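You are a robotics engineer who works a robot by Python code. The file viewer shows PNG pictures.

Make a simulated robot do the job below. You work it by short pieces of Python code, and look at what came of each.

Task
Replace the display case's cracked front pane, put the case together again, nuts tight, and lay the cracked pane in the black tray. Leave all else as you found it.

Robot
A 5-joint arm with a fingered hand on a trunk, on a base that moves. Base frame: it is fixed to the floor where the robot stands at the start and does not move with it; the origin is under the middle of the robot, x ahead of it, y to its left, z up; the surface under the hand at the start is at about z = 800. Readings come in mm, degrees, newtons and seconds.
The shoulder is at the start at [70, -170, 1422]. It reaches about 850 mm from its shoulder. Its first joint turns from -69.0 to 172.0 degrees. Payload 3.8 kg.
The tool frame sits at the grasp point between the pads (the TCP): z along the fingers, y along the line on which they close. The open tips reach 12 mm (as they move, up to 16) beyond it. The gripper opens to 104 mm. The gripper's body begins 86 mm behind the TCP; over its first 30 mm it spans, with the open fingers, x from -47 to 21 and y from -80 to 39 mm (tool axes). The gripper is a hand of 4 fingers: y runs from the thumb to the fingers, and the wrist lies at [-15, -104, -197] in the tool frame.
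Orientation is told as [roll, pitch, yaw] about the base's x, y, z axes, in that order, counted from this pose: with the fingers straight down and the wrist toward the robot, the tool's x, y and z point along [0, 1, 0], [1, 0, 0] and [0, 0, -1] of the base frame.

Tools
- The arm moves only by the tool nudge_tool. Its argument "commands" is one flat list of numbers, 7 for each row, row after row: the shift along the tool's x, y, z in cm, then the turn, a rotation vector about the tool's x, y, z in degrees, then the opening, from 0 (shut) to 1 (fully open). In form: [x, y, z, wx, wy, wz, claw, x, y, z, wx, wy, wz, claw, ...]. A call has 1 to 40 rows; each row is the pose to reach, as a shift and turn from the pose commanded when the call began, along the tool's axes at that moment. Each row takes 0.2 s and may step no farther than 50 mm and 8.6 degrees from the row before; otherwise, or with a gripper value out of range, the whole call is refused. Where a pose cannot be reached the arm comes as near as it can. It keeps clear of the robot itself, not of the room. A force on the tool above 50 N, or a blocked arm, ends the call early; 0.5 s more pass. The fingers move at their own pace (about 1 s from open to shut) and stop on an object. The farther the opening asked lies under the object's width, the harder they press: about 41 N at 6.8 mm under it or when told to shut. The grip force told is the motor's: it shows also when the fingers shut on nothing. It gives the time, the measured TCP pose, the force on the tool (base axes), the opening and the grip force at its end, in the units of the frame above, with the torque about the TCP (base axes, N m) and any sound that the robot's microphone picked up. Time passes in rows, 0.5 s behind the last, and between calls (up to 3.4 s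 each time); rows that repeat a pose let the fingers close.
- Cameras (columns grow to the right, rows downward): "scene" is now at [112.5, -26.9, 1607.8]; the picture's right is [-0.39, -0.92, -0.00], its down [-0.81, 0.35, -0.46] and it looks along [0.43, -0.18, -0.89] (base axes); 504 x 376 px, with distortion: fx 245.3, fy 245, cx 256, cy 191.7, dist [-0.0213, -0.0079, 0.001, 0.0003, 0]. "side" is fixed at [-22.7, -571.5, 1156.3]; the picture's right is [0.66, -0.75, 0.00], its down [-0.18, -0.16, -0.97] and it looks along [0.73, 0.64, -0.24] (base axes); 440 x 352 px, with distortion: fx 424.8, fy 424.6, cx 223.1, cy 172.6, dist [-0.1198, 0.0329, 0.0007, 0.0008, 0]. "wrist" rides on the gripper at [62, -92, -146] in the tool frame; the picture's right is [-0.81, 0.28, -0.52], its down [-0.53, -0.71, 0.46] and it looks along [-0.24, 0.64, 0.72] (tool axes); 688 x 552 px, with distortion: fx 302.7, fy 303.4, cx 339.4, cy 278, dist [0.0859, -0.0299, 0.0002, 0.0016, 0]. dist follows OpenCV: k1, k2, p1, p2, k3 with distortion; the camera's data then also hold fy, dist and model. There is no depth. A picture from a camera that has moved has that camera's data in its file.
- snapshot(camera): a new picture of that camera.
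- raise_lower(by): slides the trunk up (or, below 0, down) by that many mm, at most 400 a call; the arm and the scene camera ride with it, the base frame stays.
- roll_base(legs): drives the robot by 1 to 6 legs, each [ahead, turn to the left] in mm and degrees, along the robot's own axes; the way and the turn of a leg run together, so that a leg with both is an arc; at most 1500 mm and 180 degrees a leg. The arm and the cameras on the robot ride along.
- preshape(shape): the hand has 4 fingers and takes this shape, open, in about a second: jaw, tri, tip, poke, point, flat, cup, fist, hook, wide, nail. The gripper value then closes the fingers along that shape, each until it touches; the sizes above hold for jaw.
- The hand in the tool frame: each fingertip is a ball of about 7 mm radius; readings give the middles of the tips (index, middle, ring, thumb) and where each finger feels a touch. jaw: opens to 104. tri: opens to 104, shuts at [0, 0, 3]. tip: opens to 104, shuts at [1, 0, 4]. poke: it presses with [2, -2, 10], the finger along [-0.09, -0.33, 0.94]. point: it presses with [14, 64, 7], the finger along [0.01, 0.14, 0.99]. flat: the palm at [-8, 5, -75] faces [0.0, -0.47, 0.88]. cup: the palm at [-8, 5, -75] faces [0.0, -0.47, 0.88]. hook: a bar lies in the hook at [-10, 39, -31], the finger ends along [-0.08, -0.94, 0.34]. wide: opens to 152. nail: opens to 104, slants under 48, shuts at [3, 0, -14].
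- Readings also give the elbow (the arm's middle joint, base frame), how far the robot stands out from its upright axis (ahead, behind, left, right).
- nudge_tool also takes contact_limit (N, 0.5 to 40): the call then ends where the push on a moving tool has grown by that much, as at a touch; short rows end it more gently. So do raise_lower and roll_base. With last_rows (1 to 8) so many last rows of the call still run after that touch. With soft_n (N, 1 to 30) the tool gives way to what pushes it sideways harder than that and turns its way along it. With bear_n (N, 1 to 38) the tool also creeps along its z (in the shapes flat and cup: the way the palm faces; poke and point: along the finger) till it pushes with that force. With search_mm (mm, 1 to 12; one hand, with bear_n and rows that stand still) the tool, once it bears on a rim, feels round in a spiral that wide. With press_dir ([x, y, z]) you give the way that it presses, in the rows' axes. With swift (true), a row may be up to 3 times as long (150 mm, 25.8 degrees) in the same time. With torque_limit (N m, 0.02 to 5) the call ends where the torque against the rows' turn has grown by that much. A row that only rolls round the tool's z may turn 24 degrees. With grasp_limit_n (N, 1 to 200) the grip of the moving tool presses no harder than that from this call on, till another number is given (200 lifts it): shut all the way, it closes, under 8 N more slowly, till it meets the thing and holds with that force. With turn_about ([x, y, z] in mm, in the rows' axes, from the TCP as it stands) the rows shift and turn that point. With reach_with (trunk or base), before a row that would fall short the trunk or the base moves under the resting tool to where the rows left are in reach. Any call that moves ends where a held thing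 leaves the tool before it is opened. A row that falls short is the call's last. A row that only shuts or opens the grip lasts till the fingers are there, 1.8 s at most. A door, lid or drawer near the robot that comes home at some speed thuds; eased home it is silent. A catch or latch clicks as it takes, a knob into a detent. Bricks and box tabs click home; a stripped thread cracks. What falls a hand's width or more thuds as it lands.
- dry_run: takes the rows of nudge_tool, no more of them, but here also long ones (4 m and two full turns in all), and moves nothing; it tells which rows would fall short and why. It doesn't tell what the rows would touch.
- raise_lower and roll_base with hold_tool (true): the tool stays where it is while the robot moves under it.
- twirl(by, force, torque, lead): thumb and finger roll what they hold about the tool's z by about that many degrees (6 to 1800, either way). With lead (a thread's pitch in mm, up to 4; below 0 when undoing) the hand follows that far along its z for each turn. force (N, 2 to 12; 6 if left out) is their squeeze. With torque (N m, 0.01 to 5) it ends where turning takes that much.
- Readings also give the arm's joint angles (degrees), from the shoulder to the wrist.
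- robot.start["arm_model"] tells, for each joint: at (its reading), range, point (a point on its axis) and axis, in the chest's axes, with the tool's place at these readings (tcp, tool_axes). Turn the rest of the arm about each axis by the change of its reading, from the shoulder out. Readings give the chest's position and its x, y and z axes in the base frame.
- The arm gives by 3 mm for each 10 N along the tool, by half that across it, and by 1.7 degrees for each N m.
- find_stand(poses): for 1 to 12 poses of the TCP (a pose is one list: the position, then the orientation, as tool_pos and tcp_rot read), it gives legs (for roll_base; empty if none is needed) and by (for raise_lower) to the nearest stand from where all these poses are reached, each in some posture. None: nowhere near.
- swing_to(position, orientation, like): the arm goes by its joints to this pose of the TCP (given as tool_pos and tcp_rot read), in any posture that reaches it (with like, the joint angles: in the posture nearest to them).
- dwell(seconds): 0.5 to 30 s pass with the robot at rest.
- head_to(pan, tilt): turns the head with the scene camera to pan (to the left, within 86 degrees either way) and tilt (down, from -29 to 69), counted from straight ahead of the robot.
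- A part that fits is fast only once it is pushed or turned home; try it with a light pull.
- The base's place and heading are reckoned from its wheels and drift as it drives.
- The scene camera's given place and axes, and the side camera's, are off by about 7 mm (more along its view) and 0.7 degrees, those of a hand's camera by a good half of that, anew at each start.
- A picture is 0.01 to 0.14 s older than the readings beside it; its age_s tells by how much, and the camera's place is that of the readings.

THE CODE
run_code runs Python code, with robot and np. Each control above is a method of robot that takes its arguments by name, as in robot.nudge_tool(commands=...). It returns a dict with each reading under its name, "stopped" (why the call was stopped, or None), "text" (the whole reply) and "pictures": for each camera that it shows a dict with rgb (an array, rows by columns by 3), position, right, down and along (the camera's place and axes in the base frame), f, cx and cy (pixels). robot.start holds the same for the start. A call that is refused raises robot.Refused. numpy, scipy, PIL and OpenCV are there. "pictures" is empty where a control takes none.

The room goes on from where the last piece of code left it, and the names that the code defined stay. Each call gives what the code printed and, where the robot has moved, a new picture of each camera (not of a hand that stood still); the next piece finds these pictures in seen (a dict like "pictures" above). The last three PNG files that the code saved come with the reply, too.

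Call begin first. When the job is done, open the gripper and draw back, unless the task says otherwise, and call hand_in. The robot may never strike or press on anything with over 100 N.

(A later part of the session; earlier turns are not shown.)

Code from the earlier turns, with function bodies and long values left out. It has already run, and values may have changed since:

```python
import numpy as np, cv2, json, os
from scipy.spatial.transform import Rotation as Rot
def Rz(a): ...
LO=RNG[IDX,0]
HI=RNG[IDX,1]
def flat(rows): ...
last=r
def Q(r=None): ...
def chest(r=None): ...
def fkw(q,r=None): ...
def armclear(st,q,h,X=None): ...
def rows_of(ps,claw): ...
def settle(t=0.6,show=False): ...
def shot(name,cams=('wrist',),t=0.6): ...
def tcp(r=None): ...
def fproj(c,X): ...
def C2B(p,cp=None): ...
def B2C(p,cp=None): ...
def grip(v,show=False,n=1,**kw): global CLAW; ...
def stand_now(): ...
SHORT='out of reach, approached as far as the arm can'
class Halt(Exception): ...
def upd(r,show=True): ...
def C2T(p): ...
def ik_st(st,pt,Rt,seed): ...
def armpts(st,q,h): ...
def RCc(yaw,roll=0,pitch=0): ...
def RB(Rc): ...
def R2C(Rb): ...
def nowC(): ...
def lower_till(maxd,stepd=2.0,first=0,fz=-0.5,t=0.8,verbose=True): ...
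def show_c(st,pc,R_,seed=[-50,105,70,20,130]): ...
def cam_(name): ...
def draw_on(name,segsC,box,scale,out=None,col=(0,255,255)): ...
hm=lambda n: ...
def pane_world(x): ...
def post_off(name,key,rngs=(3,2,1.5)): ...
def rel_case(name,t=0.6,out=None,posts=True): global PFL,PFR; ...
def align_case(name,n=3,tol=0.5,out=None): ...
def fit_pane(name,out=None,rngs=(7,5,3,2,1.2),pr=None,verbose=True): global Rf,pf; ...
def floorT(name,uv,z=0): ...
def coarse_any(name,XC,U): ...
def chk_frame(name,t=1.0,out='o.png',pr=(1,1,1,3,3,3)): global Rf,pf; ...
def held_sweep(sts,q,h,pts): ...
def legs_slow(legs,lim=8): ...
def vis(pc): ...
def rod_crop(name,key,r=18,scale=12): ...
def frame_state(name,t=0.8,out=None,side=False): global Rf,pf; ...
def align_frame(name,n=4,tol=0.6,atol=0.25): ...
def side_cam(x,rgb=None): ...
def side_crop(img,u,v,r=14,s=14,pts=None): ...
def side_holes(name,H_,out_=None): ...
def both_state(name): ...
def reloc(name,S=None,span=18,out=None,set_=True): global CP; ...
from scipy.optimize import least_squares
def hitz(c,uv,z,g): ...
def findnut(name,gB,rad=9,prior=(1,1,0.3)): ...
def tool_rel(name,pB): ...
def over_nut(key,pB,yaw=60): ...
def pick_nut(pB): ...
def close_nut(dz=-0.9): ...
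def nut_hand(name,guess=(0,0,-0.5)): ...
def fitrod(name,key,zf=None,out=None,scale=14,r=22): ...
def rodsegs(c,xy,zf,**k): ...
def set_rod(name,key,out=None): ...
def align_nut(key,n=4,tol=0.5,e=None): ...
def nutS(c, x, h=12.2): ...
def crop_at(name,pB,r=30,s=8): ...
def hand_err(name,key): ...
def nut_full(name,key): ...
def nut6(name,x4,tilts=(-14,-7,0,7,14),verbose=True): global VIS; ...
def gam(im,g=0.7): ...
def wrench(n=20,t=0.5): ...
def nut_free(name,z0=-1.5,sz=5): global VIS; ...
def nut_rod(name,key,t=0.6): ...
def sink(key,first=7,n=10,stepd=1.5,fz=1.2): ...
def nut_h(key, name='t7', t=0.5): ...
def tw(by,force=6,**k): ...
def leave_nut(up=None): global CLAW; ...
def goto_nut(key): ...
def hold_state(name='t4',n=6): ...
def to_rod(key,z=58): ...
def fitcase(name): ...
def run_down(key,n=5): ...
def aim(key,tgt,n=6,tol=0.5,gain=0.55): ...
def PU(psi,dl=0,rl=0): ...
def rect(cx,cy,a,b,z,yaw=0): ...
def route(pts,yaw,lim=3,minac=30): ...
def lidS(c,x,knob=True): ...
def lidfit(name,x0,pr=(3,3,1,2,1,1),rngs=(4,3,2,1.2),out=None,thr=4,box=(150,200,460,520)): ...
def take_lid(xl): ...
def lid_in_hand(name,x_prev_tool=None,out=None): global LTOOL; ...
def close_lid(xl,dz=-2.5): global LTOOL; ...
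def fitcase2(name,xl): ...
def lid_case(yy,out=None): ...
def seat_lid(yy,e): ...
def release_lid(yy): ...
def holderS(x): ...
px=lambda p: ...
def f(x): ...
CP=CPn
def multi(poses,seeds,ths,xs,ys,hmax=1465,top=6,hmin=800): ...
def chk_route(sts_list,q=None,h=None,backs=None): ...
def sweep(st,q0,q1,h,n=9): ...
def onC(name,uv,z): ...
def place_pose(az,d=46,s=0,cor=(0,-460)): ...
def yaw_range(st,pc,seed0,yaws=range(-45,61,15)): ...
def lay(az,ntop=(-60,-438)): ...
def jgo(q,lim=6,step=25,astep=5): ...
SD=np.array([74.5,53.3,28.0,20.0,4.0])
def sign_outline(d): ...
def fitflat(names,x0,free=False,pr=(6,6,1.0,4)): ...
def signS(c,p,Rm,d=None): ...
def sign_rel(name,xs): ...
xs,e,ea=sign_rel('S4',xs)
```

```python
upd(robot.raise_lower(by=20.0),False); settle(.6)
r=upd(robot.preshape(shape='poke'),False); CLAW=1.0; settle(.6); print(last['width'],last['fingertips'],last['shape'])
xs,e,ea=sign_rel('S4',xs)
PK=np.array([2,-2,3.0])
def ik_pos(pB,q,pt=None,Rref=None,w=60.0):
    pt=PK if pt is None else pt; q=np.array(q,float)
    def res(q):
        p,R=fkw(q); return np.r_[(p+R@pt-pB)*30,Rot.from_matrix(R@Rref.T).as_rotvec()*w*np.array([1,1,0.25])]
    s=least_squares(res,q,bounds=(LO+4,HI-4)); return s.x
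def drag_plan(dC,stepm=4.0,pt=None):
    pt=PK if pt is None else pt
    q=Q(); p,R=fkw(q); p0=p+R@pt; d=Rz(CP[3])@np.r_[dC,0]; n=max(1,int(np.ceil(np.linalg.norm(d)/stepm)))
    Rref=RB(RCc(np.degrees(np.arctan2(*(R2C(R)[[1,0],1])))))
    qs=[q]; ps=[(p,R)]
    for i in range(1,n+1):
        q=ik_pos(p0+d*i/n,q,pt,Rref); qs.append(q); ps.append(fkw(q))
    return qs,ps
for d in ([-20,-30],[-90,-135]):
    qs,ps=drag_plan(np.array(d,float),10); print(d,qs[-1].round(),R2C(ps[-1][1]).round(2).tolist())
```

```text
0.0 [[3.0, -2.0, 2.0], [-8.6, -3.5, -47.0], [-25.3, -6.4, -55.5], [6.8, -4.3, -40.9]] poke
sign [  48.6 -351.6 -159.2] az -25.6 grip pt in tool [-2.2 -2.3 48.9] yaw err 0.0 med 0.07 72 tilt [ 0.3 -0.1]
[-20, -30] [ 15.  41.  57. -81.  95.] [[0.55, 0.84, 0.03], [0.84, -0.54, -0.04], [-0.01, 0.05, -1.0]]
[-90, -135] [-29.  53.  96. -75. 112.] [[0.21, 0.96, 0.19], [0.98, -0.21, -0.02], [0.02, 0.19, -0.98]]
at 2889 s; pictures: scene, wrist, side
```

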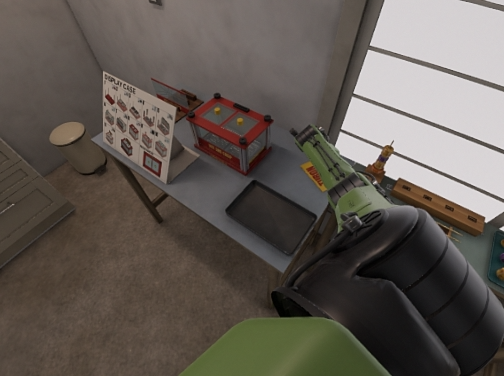

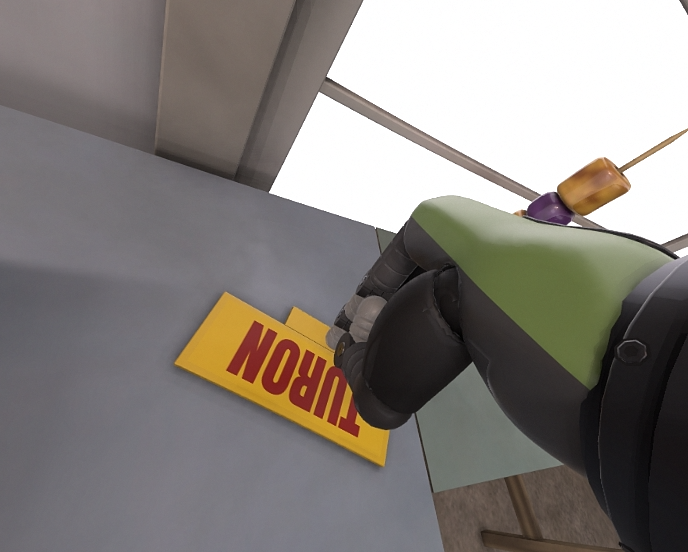

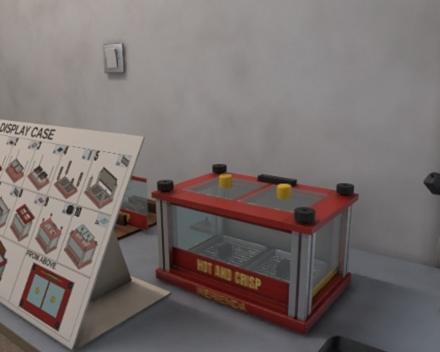

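```python
PK=np.array([2.5,-2,2.5])
def sign_pt(xs,u,v):
    a=np.radians(xs[3]); return xs[:3]+u*np.array([np.cos(a),np.sin(a),0])+v*np.array([-np.sin(a),np.cos(a),0])
def tipB(): 
    p,R=tcp(); return p+R@PK
def drag(dC,stepm=3.0,**kw):
    qs,ps=drag_plan(np.array(dC,float),stepm)
    for i in range(0,len(ps)-1,38):
        r=upd(robot.nudge_tool(commands=flat(rows_of(ps[i:i+39],CLAW)),**kw),False)
    settle(.8); print('   tip',B2C(tipB()).round(1),'F',last['mean force'],'q',Q().round())
def find_sign(name,xs,spread=((0,0,0),)):
    best=None
    for dx,dy,da in spread:
        r_=fitflat([name],xs+[dx,dy,0,da],pr=(5,5,0.7,5))
        sc=r_[1]/max(r_[2],1)**1.5
        if best is None or sc<best[0]: best=(sc,r_)
    x,med,n_,sd=best[1]; print('   sign',B2C(x[:3]).round(1),'az %.1f'%(x[3]-CP[3]),'med',round(med,2),n_)
    return x
def hover(u,v):
    tgt=sign_pt(xs,u,v); d=(tgt-tipB())@Rz(CP[3]); drag(d[:2],8.0)
def press(f=2.2,first=None):
    dz=tipB()[2]-7.5-xs[2]
    if dz>4: upd(robot.raise_lower(by=-float(dz-3),contact_limit=2),False)
    for i in range(14):
        settle(.7); F=last['mean force'][2]
        if F>f-0.6: break
        upd(robot.raise_lower(by=-1.0),False)
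    print('   press',F,B2C(tipB()).round(1))
hover(27,-52); press()
shot('S4'); xs=find_sign('S4',xs)
drag((12,-16)); shot('S5'); 
x2=find_sign('S5',xs,[(0,0,0),(6,-14,4),(3,-7,2),(8,-12,6)])
```

```text
tip [  50.1 -408.9 -112. ] F [-0.13, -0.12, 0.26] q [ 10.  41.  64. -85.  99.]
   press 2.62 [  50.1 -410.5 -149.8]
   sign [  49.  -352.  -159.3] az -25.5 med 0.09 81
   tip [  61.8 -426.8 -151.2] F [0.18, 0.21, 1.62] q [ 14.  41.  55. -87. 102.]
   sign [  48.7 -351.2 -160.2] az -25.5 med 0.1 79
at 2902 s; pictures: scene, wrist, side
```

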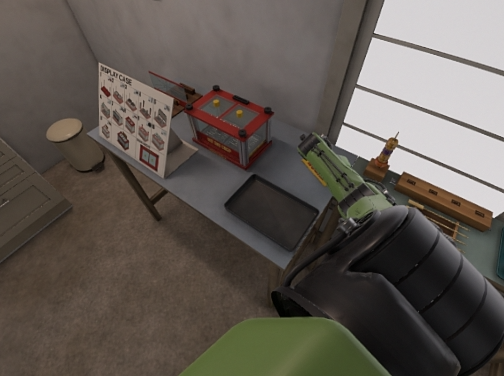

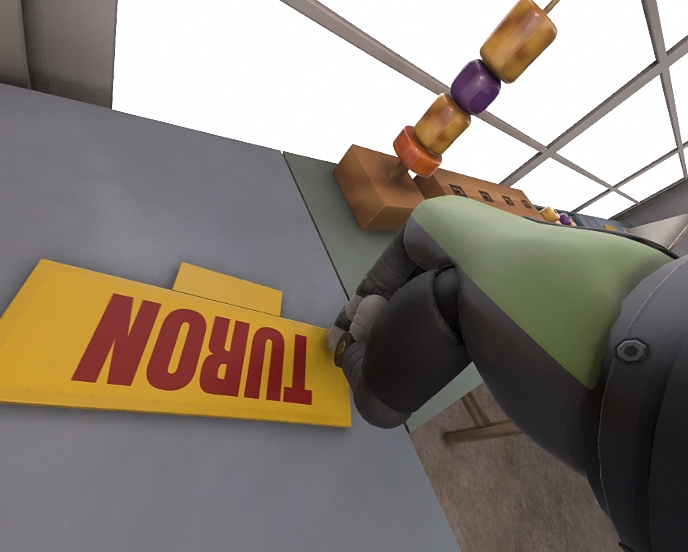

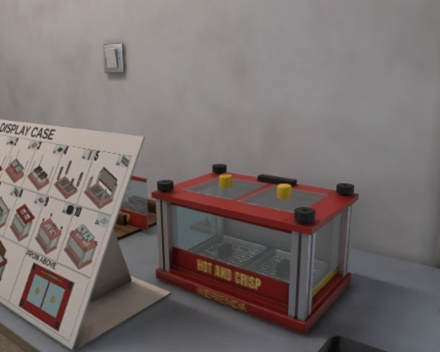

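```python
xs=x2.copy()
press(5.0)
for i in range(3):
    qs,ps=drag_plan(np.array([-3.6,1.7]),2.0)
    r=upd(robot.nudge_tool(commands=flat(rows_of(ps,CLAW))),False); print(B2C(tipB()).round(1),r['contact_force'],r['fingertips'][0],r.get('touch'))
shot('S5'); print(last['mean force']); x2=find_sign('S5',xs,[(0,0,0),(-4,2,-3),(-3,1,-5),(-8,3,-3)])
```

```text
press 6.68 [  60.6 -425.5 -149.8]
[  58.2 -424.6 -148.6] [1.5, 0.4, 8.0] [2.3, 2.0, 4.3] [[5.0, 5.0, 11.1], None, None, None]
[  55.4 -423.6 -150.5] [1.9, -1.7, 6.3] [1.9, 1.0, 3.1] [[5.1, 3.9, 11.0], None, None, None]
[  51.4 -421.1 -151. ] [0.8, -1.5, 5.7] [3.2, -2.2, 0.9] [[5.6, -0.1, 8.9], None, None, None]
[0.43, -0.56, 3.91]
   sign [  49.4 -352.2 -157.7] az -25.6 med 0.07 72
at 2909 s; pictures: scene, wrist, side
```

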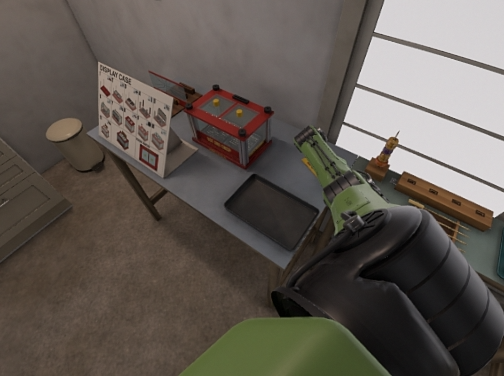

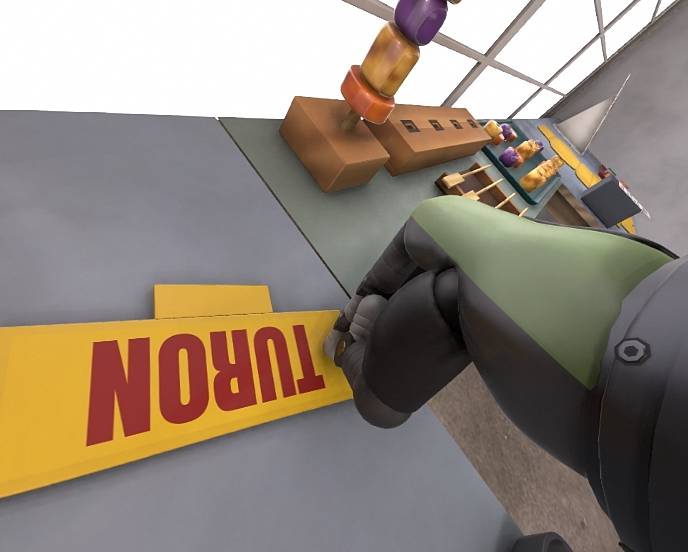

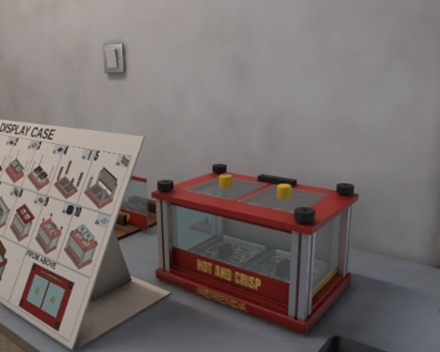

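```python
try: upd(robot.raise_lower(by=45.0),False)
except Halt as e_: print(e_)
settle(.6); print(Q(),nowC()[0],chest()[0][2])
st=stand_now()
for yw in (-25,-10,5,20):
    print(yw,[show_c(st,np.array([x,y,-150.]),RCc(yw,0,-25),[0,40,65,-50,85]) for x,y in ((50,-410),(70,-480),(100,-310),(-10,-390),(10,-450))])
```

```text
[ 23.4  39.6  45.1 -93.2 112.8] [  49.93 -423.76 -105.3 ] 1361.9
-25 ['h1061 g4.2 mg-1 ac378 bc66', 'h1196 g1.1 mg18 ac449 bc66', 'None', 'None', 'h1139 g1.8 mg1 ac402 bc66']
-10 ['h1145 g1.3 mg19 ac398 bc66', 'h1213 g0.7 mg33 ac469 bc66', 'None', 'h1080 g2.4 mg2 ac363 bc66', 'h1174 g1.0 mg17 ac426 bc66']
5 ['h1175 g0.7 mg37 ac428 bc66', 'h1212 g0.6 mg9 ac500 bc66', 'h1080 g2.0 mg34 ac351 bc66', 'h1138 g1.1 mg23 ac396 bc66', 'h1188 g0.7 mg19 ac458 bc66']
20 ['None', 'None', 'h1160 g0.6 mg56 ac384 bc66', 'h1203 g3.0 mg-6 ac435 bc66', 'None']
at 2911 s; pictures: scene, wrist, side
```

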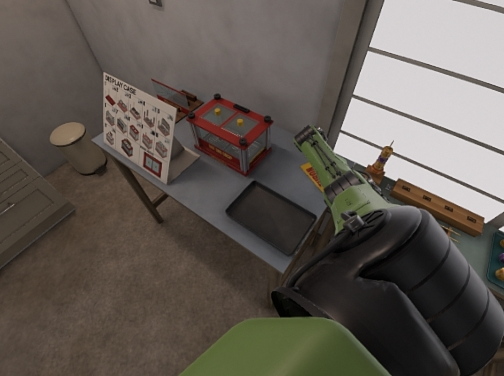

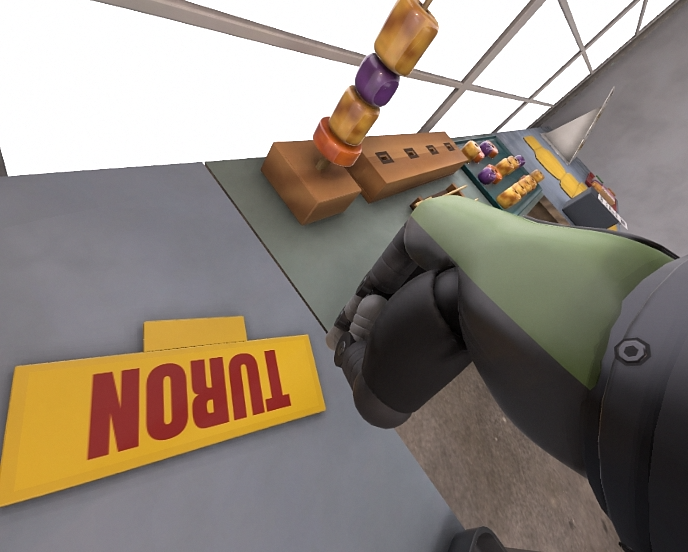

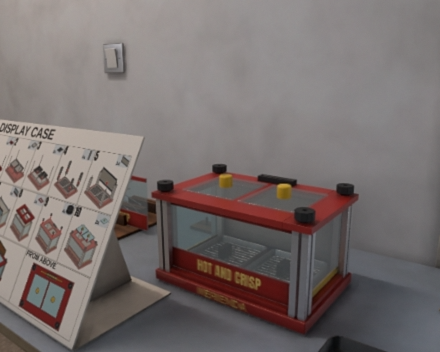

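```python
RREF=RCc(2,0,-27)
tg=B2C(sign_pt(xs,27,-50))
q,h=ik_st(st,C2T(np.r_[tg[:2],-150.]),RREF,[0,40,65,-50,85]); print(q,h)
sweep(st,Q(),q,chest()[0][2],7)
def drag_plan(dC,stepm=4.0,pt=None):
    pt=PK if pt is None else pt
    q=Q(); p,R=fkw(q); p0=p+R@pt; d=Rz(CP[3])@np.r_[dC,0]; n=max(1,int(np.ceil(np.linalg.norm(d)/stepm)))
    qs=[q]; ps=[(p,R)]; w=Rot.from_matrix(RB(RREF)@R.T).as_rotvec()
    for i in range(1,n+1):
        f_=min(1,np.linalg.norm(d)*i/n/150.)
        Rr=Rot.from_rotvec(w*f_).as_matrix()@R
        q0_=q
        def res(q):
            p_,R_=fkw(q); return np.r_[(p_+R_@pt-(p0+d*i/n))*30,Rot.from_matrix(R_@Rr.T).as_rotvec()*60*np.array([1,1,0.6]),(q-q0_)*0.1]
        q=least_squares(res,q,bounds=(LO+3,HI-3)).x; qs.append(q); ps.append(fkw(q))
    return qs,ps
```

```text
[-25.97  71.73 107.33 -82.72 108.21] 1155.7293444306029
el min [-208. -693.  171.] max [-142. -521.  291.]
wr min [-130. -429.   86.] max [  -8. -330.  184.]
tcp min [  51. -464. -105.] max [ 127. -408.   56.]
cam min [ -98. -351.   35.] max [  70. -307.  145.]
tcp [[51.0, -424.0, -105.0], [91.0, -451.0, -73.0], [117.0, -464.0, -36.0], [127.0, -462.0, 0.0], [120.0, -449.0, 30.0], [95.0, -429.0, 49.0], [52.0, -408.0, 56.0]]
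at 2911 s; pictures: none, as the robot has not moved
```

```python
def jpath(q1,n=24,w=2.0):
    q0=Q(); p0=fkw(q0)[0]; p1=fkw(q1)[0]; qs=[q0]; q=q0
    for t in np.arange(1,n+1)/n:
        ql=q0+(np.array(q1)-q0)*t; xy=p0[:2]+(p1[:2]-p0[:2])*t
        q=least_squares(lambda q:np.r_[(fkw(q)[0][:2]-xy)*w,(q-ql)],q if t<1 else np.array(q1,float),bounds=(LO+1,HI-1)).x; qs.append(q)
    return qs
def show_qs(qs,every=4):
    st=stand_now(); h=chest()[0][2]
    A=[armpts(st,q,h) for q in qs]
    for k in ('el','wr','tcp','cam'):
        P=np.array([a[k] for a in A]); print(k,'min',P.min(0).round(),'max',P.max(0).round())
    ps=[fkw(q) for q in qs]
    print('max step',round(max(np.linalg.norm(a[0]-b[0]) for a,b in zip(ps,ps[1:])),1),round(max(np.degrees(Rot.from_matrix(a[1].T@b[1]).magnitude()) for a,b in zip(ps,ps[1:])),1),'sheet',np.min([armclear(st,q,h) for q in qs],0).round())
def run_qs(qs,lim=5):
    ps=[fkw(q) for q in qs]
    for i in range(0,len(ps)-1,38):
        r=upd(robot.nudge_tool(commands=flat(rows_of(ps[i:i+39],CLAW)),contact_limit=lim),True if False else False)
        if SHORT in r: print('short:',r[SHORT])
    settle(.6); err=np.abs(Q()-qs[-1]).max(); print('q',Q().round(1),'tcp',nowC()[0].round(1),'h',chest()[0][2],'F',last['mean force'],'err',round(err,1))
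    if err>4: raise Halt('joint error')
qs=jpath(q); show_qs(qs)
```

```text
el min [-213. -694.  155.] max [-142. -521.  291.]
wr min [-130. -429.   84.] max [ -14. -330.  184.]
tcp min [  51. -424. -106.] max [  52. -408.   56.]
cam min [ -98. -351.   35.] max [  61. -306.  145.]
max step 11.4 3.5 sheet [541. 380. 380. 391. 474.]
at 2911 s; pictures: none, as the robot has not moved
```

```python
run_qs(qs)
upd(robot.raise_lower(by=float(-(nowC()[0][2]+115)),contact_limit=3),False); settle(.6)
shot('S4'); xs=find_sign('S4',xs,[(0,0,0),(3,0,0),(-3,0,0),(0,3,0),(0,-3,0)])
hover(27,-50); press(3.0); print(last.get('touch'),last['fingertips'][0])
qs,ps=drag_plan(np.array([5.,-9.]),2.0)
r=upd(robot.nudge_tool(commands=flat(rows_of(ps,CLAW))),False); print(B2C(tipB()).round(1),r['contact_force'],r['fingertips'][0],r.get('touch'))
shot('S5'); print(last['mean force']); x2=find_sign('S5',xs,[(0,0,0),(2,-7,2),(3,-7,4),(1,-4,1)])
```

```text
q [-26.3  71.9 107.5 -82.7 108.4] tcp [  49.8 -408.6   55.8] h 1361.9 F [0.18, 0.07, -0.13] err 0.3
   sign [  49.5 -351.6 -159.2] az -25.5 med 0.07 99
   tip [  52.3 -408.8 -117.7] F [0.02, -0.16, 0.04] q [-27.  72. 107. -82. 109.]
   press 3.46 [  52.2 -408.1 -152.3]
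[[4.3, 1.5, 10.1], None, None, None] [2.1, 2.6, 2.8]
[  56.1 -416.3 -152.9] [0.0, 0.3, 3.7] [3.0, -0.9, 1.7] [[2.5, -3.6, 8.2], None, None, None]
[-0.32, 0.75, 3.37]
   sign [  49.1 -351.  -158.9] az -25.3 med 0.09 84
at 2947 s; pictures: scene, wrist, side
```

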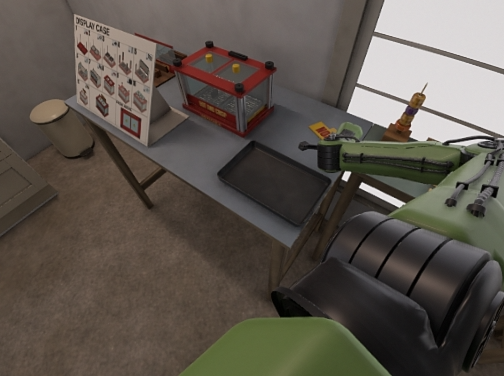

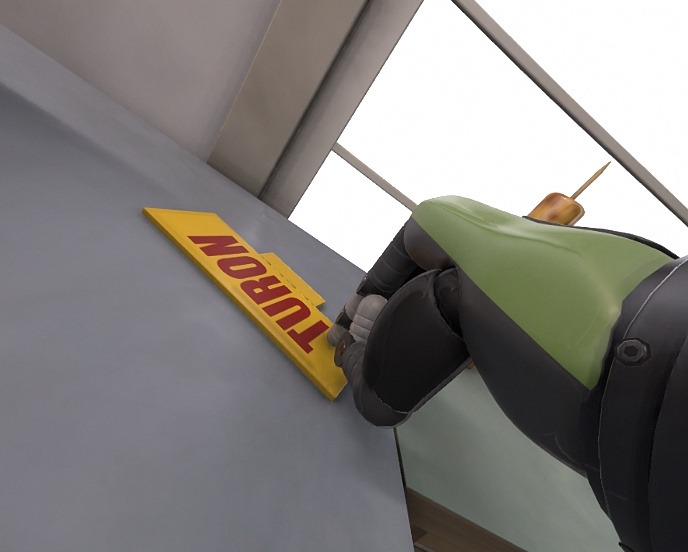

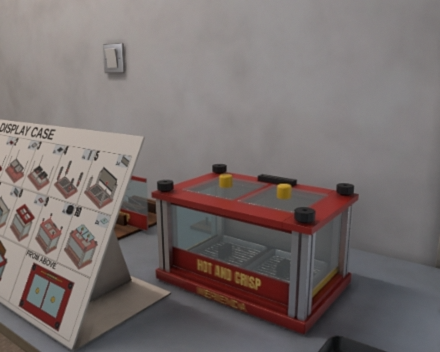

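```python
def track(name,xs0=None,out=None,z=None):
    c=cam_(name); rgb=c['rgb'].astype(int); z=CP[2]-159.0 if z is None else z
    gx=np.arange(-140,200,1.5); gy=np.arange(-640,-220,1.5); X,Y=np.meshgrid(gx,gy)
    P=C2B(np.c_[X.ravel(),Y.ravel(),np.zeros(X.size)]); P[:,2]=z
    uv=fproj(c,P); ok=(uv[:,0]>1)&(uv[:,0]<686)&(uv[:,1]>1)&(uv[:,1]<550)
    u=np.clip(uv[:,0],0,687).round().astype(int); v=np.clip(uv[:,1],0,551).round().astype(int)
    col=rgb[v,u]; ok&=hm(name)[v,u]==0
    ys=((col[:,0]-col[:,2]>70)&(col[:,0]>=col[:,1]))
    val=np.where(ok,np.where(ys,1.0,-0.6),0).reshape(X.shape).astype(np.float32)
    a0=xs0[3]-CP[3]; best=None
    for a in np.arange(a0-30,a0+31,2.0):
        T=np.zeros((121,121),np.float32); O=sign_outline(SD)@Rz(a)[:2,:2].T/1.5+60
        cv2.fillPoly(T,[np.round(O*16).astype(np.int32)],1.0,shift=4)
        r_=cv2.filter2D(val,-1,T,borderType=cv2.BORDER_CONSTANT); j,i=np.unravel_index(r_.argmax(),r_.shape)
        if best is None or r_[j,i]>best[0]: best=(r_[j,i],gx[i],gy[j],a)
    g=np.r_[C2B([best[1],best[2],0])[:2],z,best[3]+CP[3]]
    x,med,n_,sd=fitflat([name],g,pr=(4,4,0.7,3))
    print('   sign',B2C(x[:3]).round(1),'az %.1f'%(x[3]-CP[3]),'med',round(med,2),n_,'| coarse',np.round(best[1:],0))
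    if out: draw_on(name,[(B2C(a),B2C(b)) for a,b in signS(c,x[:3],Rz(x[3]))],(0,0,688,552),2,out)
    return x
ZTAB=CP[2]-162.0
def up(d=14):
    try: upd(robot.raise_lower(by=float(d)),False)
    except Halt as e_: print('  (',e_,')')
    settle(.5)
def touch_table(f=1.6):
    dz=tipB()[2]-7.0-ZTAB
    if dz>4: upd(robot.raise_lower(by=-float(dz-3),contact_limit=2),False)
    for i in range(12):
        settle(.7); F=last['mean force'][2]
        if F>f-0.6: break
        upd(robot.raise_lower(by=-1.0),False)
    print('   on table',F,B2C(tipB()).round(1))
def keepF(lo=0.7,hi=3.5):
    for i in range(4):
        F=last['mean force'][2]
        if F<lo: upd(robot.raise_lower(by=-0.9),False)
        elif F>hi: upd(robot.raise_lower(by=0.9),False)
        else: break
        settle(.7)
def goto_tip(xyC):
    drag(np.array(xyC)-B2C(tipB())[:2],8.0)
up(20); xs=track('S5',xs)
tg=B2C(sign_pt(xs,53.8+14,60)); qs,ps=drag_plan(tg[:2]-B2C(tipB())[:2],8); print(tg,qs[-1].round(),R2C(ps[-1][1]).round(2)); show_qs(qs)
```

```text
sign [  49.1 -351.  -158.9] az -25.3 med 0.09 84 | coarse [  48. -350.  -26.]
[ 136.03 -325.73 -158.89] [  5.  56.  79. -63.  75.] [[-0.13  0.91  0.38]
 [ 0.99  0.11  0.07]
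 [ 0.02  0.39 -0.92]]
el min [-165. -695.   30.] max [-139. -620.  119.]
wr min [-127. -439.   -6.] max [ -31. -369.   10.]
tcp min [  58. -420. -131.] max [ 138. -328. -131.]
cam min [ -93. -361.  -45.] max [ -10. -287.  -31.]
max step 7.6 0.6 sheet [630. 421. 421. 384. 475.]
at 2949 s; pictures: scene, wrist, side
```

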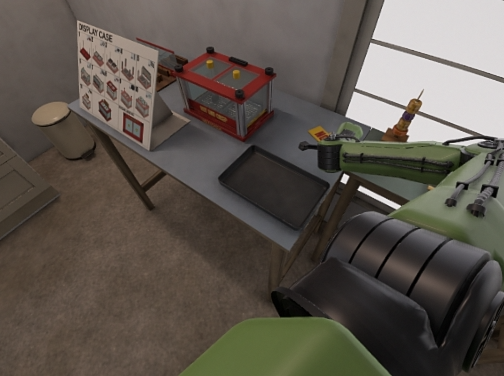

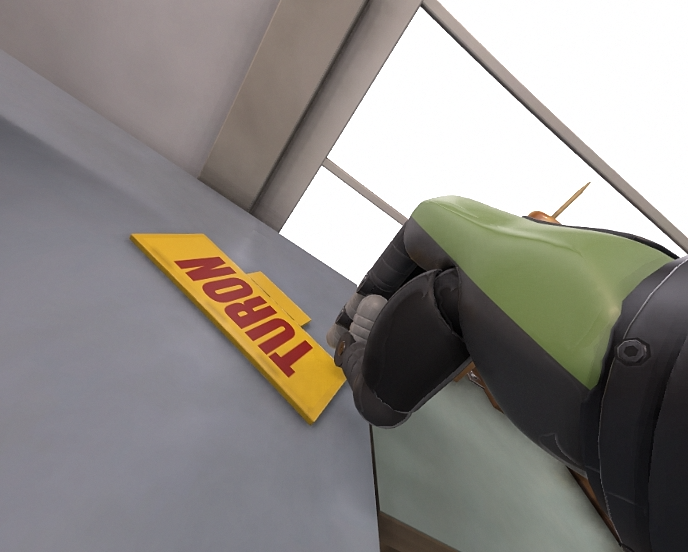

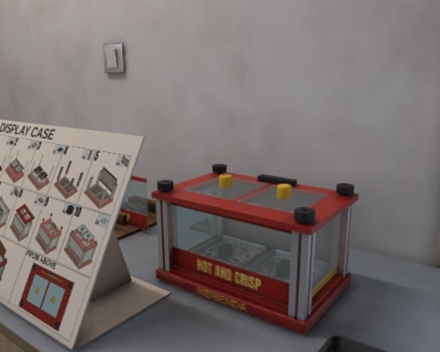

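```python
goto_tip(tg[:2]); touch_table()
a=np.radians(xs[3]-CP[3]+5); drag(-25*np.array([np.cos(a),np.sin(a)]),3.0)
shot('S5'); xs=track('S5',xs,'a.png')
```

```text
tip [ 136.2 -325.1 -134.2] F [-0.02, 0.07, -0.09] q [  5.  56.  79. -63.  75.]
   on table 1.91 [ 136.  -325.5 -156.4]
   tip [ 112.1 -316.1 -155.7] F [0.84, -0.03, 2.8] q [  4.  56.  84. -66.  75.]
   sign [  37.7 -354.5 -158.9] az -15.8 med 0.09 52 | coarse [  37. -355.  -15.]
at 2966 s; pictures: scene, wrist, side, a.png
```

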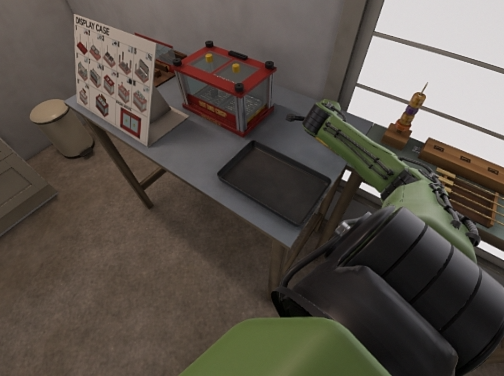

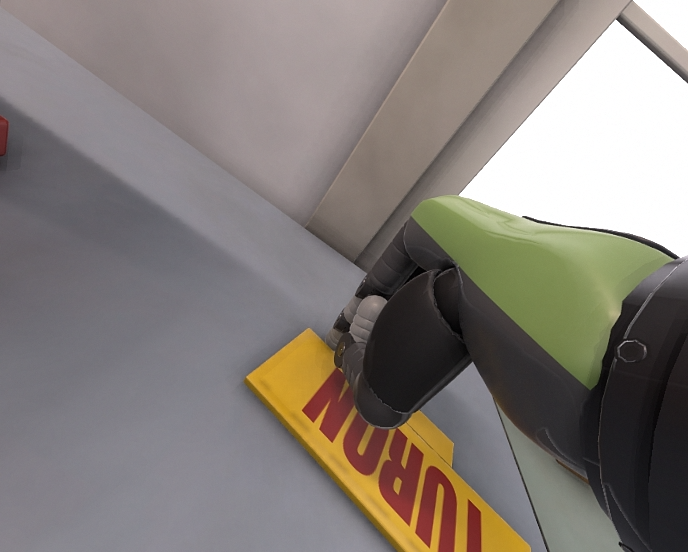

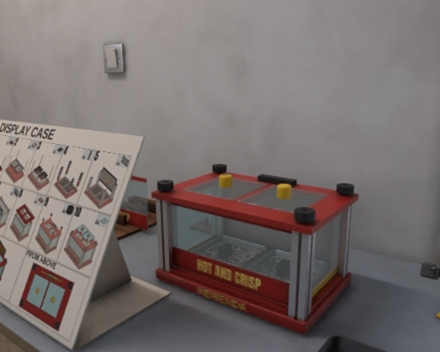

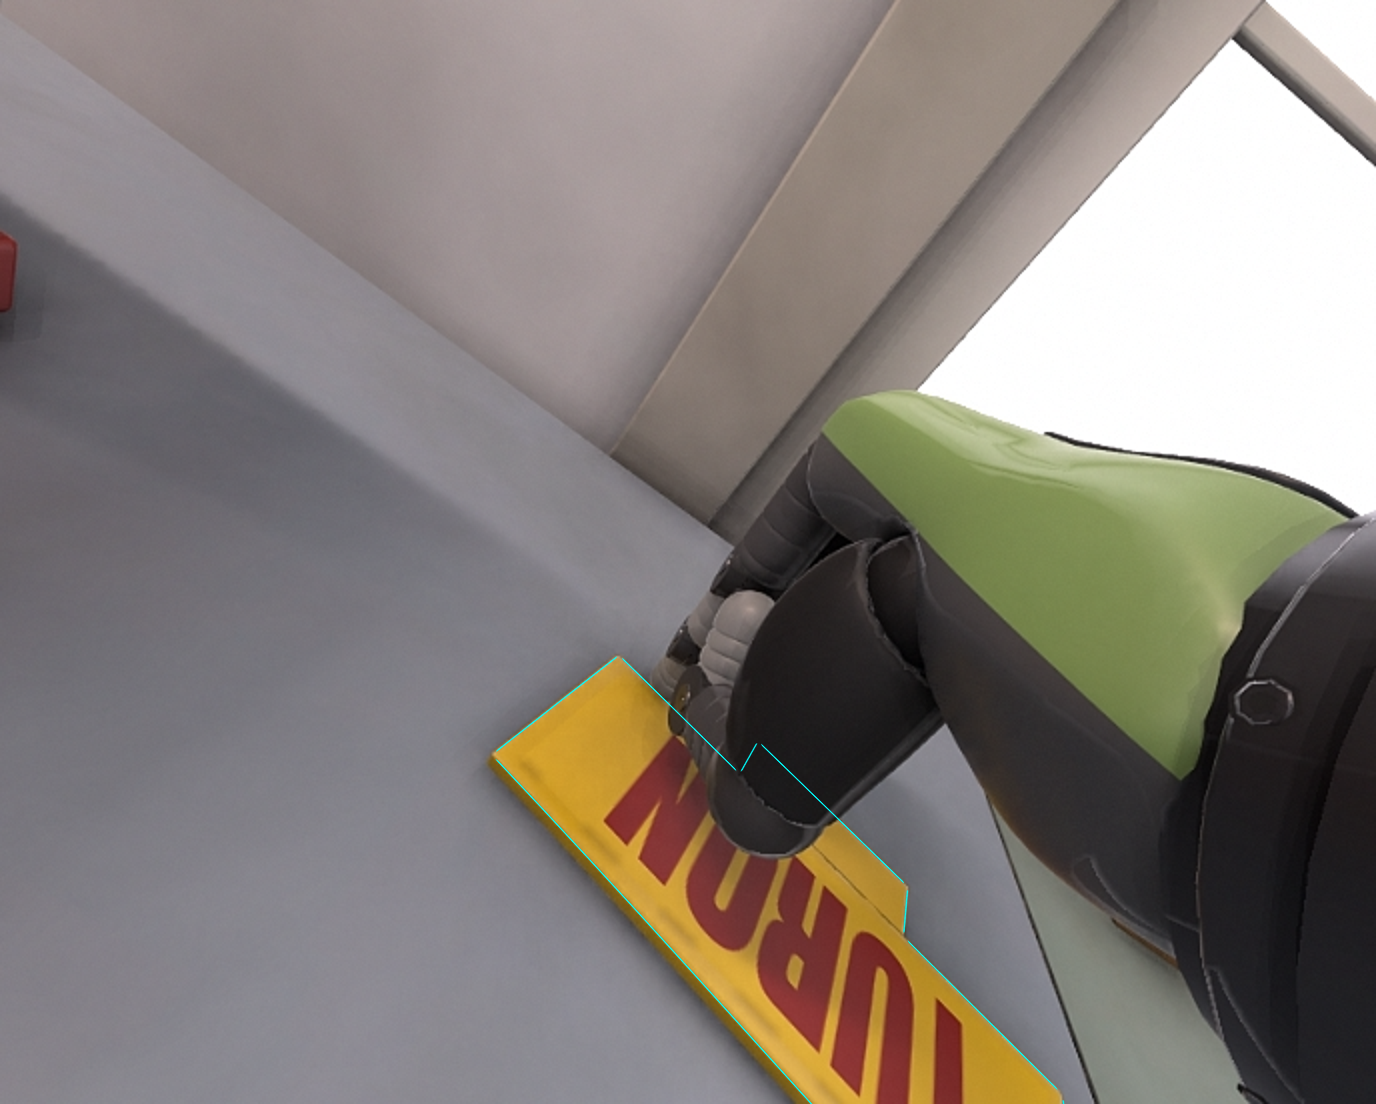

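```python
a=np.radians(xs[3]-CP[3]+5); drag(-22*np.array([np.cos(a),np.sin(a)]),3.0)
shot('S5'); xs=track('S5',xs)
drag(4*np.array([np.cos(a),np.sin(a)]),2.0); up(16)
tg=B2C(sign_pt(xs,30,74.5+13)); qs,ps=drag_plan(tg[:2]-B2C(tipB())[:2],8); print(tg,qs[-1].round(),R2C(ps[-1][1]).round(2)); show_qs(qs)
print('T end',B2C(sign_pt(xs,27,-74.5)))
```

```text
tip [  90.6 -312.2 -156.6] F [0.99, 0.23, 4.1] q [  2.  55.  88. -69.  77.]
   sign [  25.9 -359.7 -159.4] az -7.1 med 0.07 58 | coarse [  24. -360.   -8.]
   tip [  93.4 -312.8 -155.4] F [0.13, 0.79, 2.97] q [  2.  56.  88. -69.  77.]
[  66.58 -276.59 -159.37] [  7.  51.  89. -70.  70.] [[-0.22  0.92  0.32]
 [ 0.97  0.19  0.11]
 [ 0.04  0.33 -0.94]]
el min [-182. -627.   -4.] max [-170. -604.   15.]
wr min [ -88. -361.    5.] max [ -69. -336.   11.]
tcp min [  68. -315. -139.] max [  96. -279. -139.]
cam min [ -76. -278.  -36.] max [ -51. -252.  -30.]
max step 7.7 0.8 sheet [617. 375. 375. 328. 412.]
T end [  43.45 -436.96 -159.37]
at 2973 s; pictures: scene, wrist, side
```

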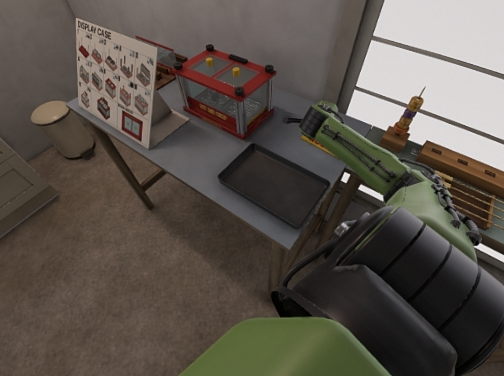

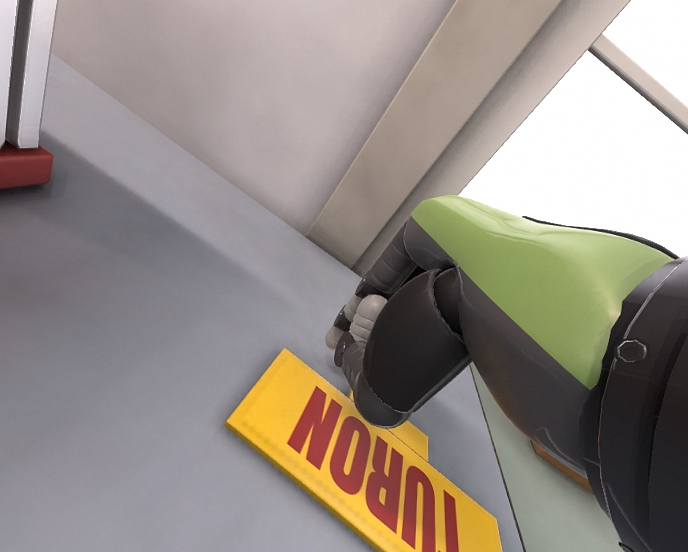

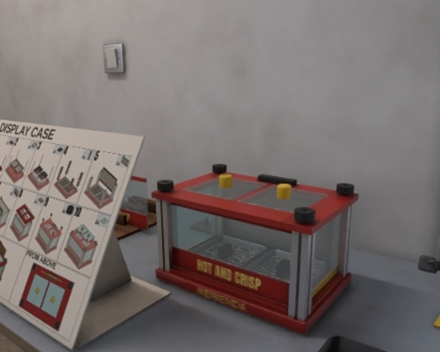

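```python
tg=B2C(sign_pt(xs,29,74.5+13)); goto_tip(tg[:2]); touch_table()
def uv_of_tip(xs):
    p,R=tcp(); ft=p+R@np.array(last['fingertips'][0]); d=(ft-xs[:3])@Rz(xs[3]); return d
def push_len(L,uwant=29):
    global xs
    d=uv_of_tip(xs); a=np.radians(xs[3]-CP[3]); dn=np.array([np.cos(a),np.sin(a)]); nn=np.array([-dn[1],dn[0]])
    drag(-L*nn+np.clip(uwant-d[0],-4,4)*dn,3.0); keepF()
    shot('S5'); xs=track('S5',xs); print('   tip in sign',uv_of_tip(xs).round(1),'T-bottom',B2C(sign_pt(xs,53.8,-74.5))[:2].round(1))
push_len(22); push_len(20)
```

```text
tip [  66.1 -275.7 -140.9] F [0.04, 0.33, -0.08] q [  7.  51.  89. -70.  70.]
   on table 1.56 [  65.5 -276.3 -156.6]
   tip [  59.9 -298.2 -156.6] F [1.43, 0.83, 3.45] q [  2.  54.  94. -72.  76.]
   sign [  20.2 -375.1 -158.7] az -5.0 med 0.18 58 | coarse [  19. -374.   -5.]
   tip in sign [32.8 80.6  1.9] T-bottom [  67.4 -454. ]
   tip [  54.4 -316.1 -156.3] F [0.25, 0.07, 0.43] q [ -3.  56.  97. -74.  80.]
   sign [  19.2 -394.2 -157.8] az -4.0 med 0.14 56 | coarse [  19. -397.   -3.]
   tip in sign [33.5 80.5  2.4] T-bottom [  67.6 -472.3]
at 2991 s; pictures: scene, wrist, side
```

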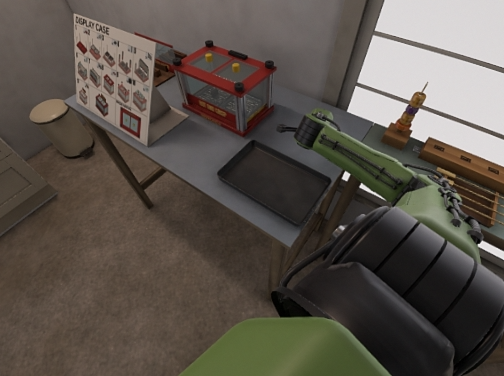

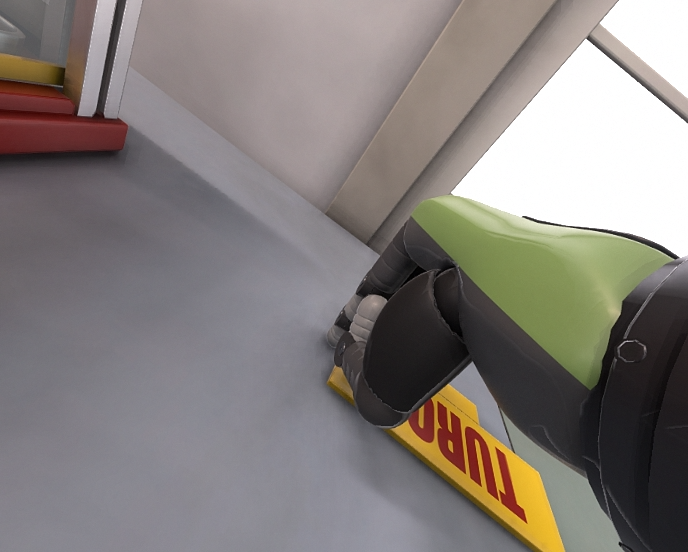

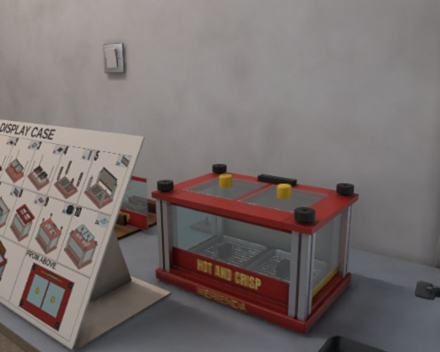

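```python
push_len(25,32); push_len(25,32)
```

```text
tip [  50.5 -341.1 -157.3] F [-0.57, 1.26, 2.78] q [-10.  61. 101. -76.  88.]
   sign [  17.6 -418.7 -158.6] az -3.4 med 0.11 56 | coarse [  16. -421.   -2.]
   tip in sign [33.8 79.7  1.7] T-bottom [  66.8 -496.3]
   tip [  47.8 -365.6 -158. ] F [0.07, 0.46, 1.17] q [-17.  66. 104. -78.  96.]
   sign [  18.2 -446.1 -159.9] az -2.4 med 0.09 58 | coarse [  16. -444.   -3.]
   tip in sign [31.8 81.6  2.5] T-bottom [  68.9 -522.7]
at 2999 s; pictures: scene, wrist, side
```

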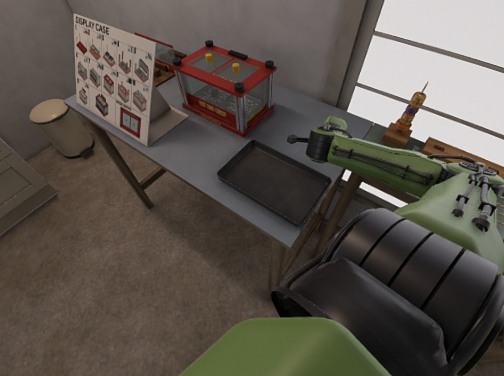

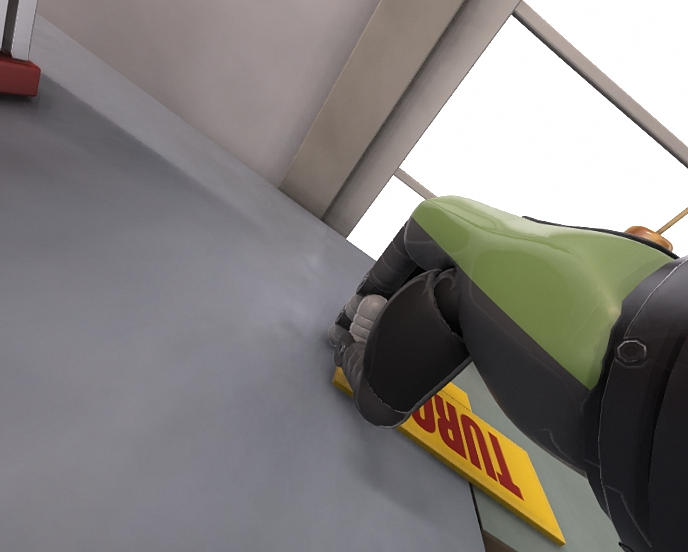

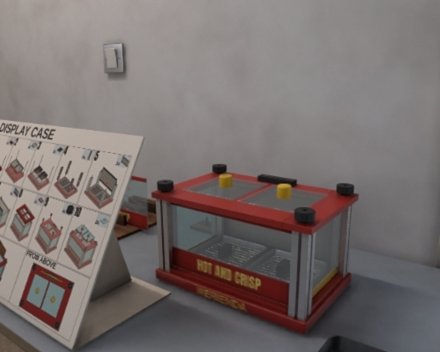

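```python
drag((0,4),2.0); up(16)
tg=B2C(sign_pt(xs,53.8+13,52)); goto_tip(tg[:2]); touch_table()
def corner_uv(xs,cor=(1,-460)):
    return ((C2B([cor[0],cor[1],0])-xs[:3])@Rz(xs[3]))[:2]
def push_turn(L,vwant=52):
    global xs
    d=uv_of_tip(xs); a=np.radians(xs[3]-CP[3]+L/130*57.3/2); dn=np.array([np.cos(a),np.sin(a)]); nn=np.array([-dn[1],dn[0]])
    drag(-L*dn+np.clip(vwant-d[1],-4,4)*nn,3.0); keepF()
    shot('S5'); xs=track('S5',xs); print('   tip in sign',uv_of_tip(xs).round(1),'T-bottom',B2C(sign_pt(xs,53.8,-74.5))[:2].round(1),'corner uv',corner_uv(xs).round(1))
push_turn(27); push_turn(22)
```

```text
tip [  47.9 -362.8 -157.5] F [-0.23, -0.52, 1.29] q [-16.  65. 104. -78.  95.]
   tip [  88.7 -398.  -141.7] F [-0.04, 0.01, -0.1] q [-23.  71.  99. -74. 104.]
   on table 1.91 [  86.4 -399.6 -156.4]
   tip [  58.5 -397.4 -157.4] F [-0.09, -0.09, 2.41] q [-24.  71. 105. -79. 106.]
   sign [   8.7 -452.5 -158.6] az 7.2 med 0.07 74 | coarse [   8. -452.    8.]
   tip in sign [59.3 47.4  2.7] T-bottom [  71.4 -519.7] corner uv [-8.6 -6.5]
   tip [  37.1 -397.6 -156.9] F [0.9, -0.18, 2.8] q [-26.  71. 109. -83. 107.]
   sign [  -3.1 -461.4 -158.8] az 18.5 med 0.08 68 | coarse [  -4. -462.   19.]
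   tip in sign [61.  46.4  2.1] T-bottom [  71.6 -515.1] corner uv [4.3 0.1]
at 3021 s; pictures: scene, wrist, side
```

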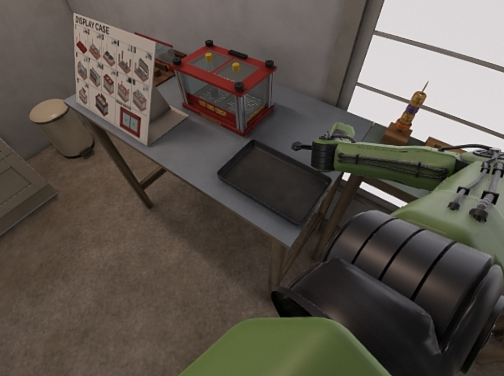

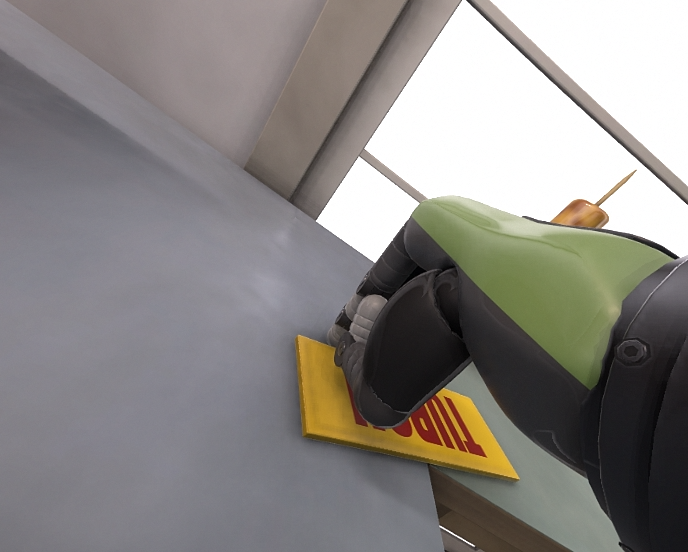

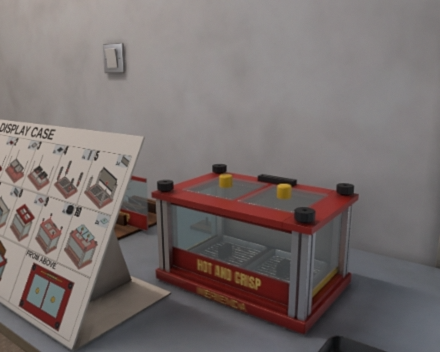

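```python
push_turn(20); push_turn(18); print(Q())
```

```text
tip [  17.1 -402.2 -156.4] F [0.34, 0.9, 2.7] q [-28.  72. 113. -86. 110.]
   sign [ -12.  -471.1 -157.4] az 30.2 med 0.21 55 | coarse [ -11. -470.   28.]
   tip in sign [60.9 45.5  0.5] T-bottom [  72.  -508.4] corner uv [16.8  3. ]
   tip [   1.4 -408.1 -157. ] F [-0.06, 0.16, 2.82] q [-31.  74. 117. -89. 113.]
   sign [ -17.2 -480.2 -158.3] az 38.3 med 0.17 57 | coarse [ -17. -480.   38.]
   tip in sign [61.5 42.3  1.1] T-bottom [  71.2 -505.4] corner uv [26.8  4.6]
[-31.1  73.7 117.  -88.7 113. ]
at 3027 s; pictures: scene, wrist, side
```

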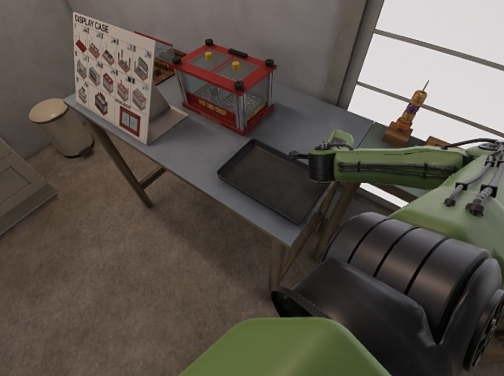

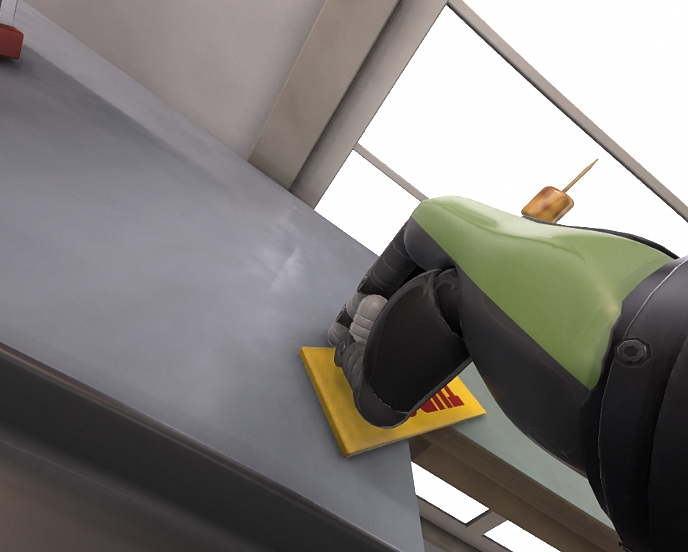

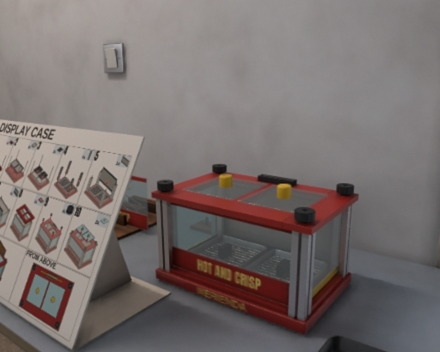

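```python
a=np.radians(xs[3]-CP[3]); drag(4*np.array([np.cos(a),np.sin(a)]),2.0); up(16)
tg=B2C(sign_pt(xs,71.4+13,0)); goto_tip(tg[:2]); touch_table()
push_turn(17,0)
```

```text
tip [   3.7 -406.4 -156.5] F [0.27, -1.54, 5.73] q [-30.  73. 116. -88. 112.]
   tip [  49.4 -428.4 -141.1] F [-0.1, 0.04, -0.12] q [-35.  78. 109. -84. 119.]
   on table 1.36 [  49.6 -428.1 -157. ]
   tip [  34.6 -436.9 -156.5] F [0.4, -0.19, 1.51] q [-38.  79. 112. -87. 122.]
   sign [ -25.1 -487.  -158.2] az 39.8 med 0.08 67 | coarse [ -24. -487.   40.]
   tip in sign [81.  -2.4  3.4] T-bottom [  64.  -509.8] corner uv [37.3  4.1]
at 3046 s; pictures: scene, wrist, side
```

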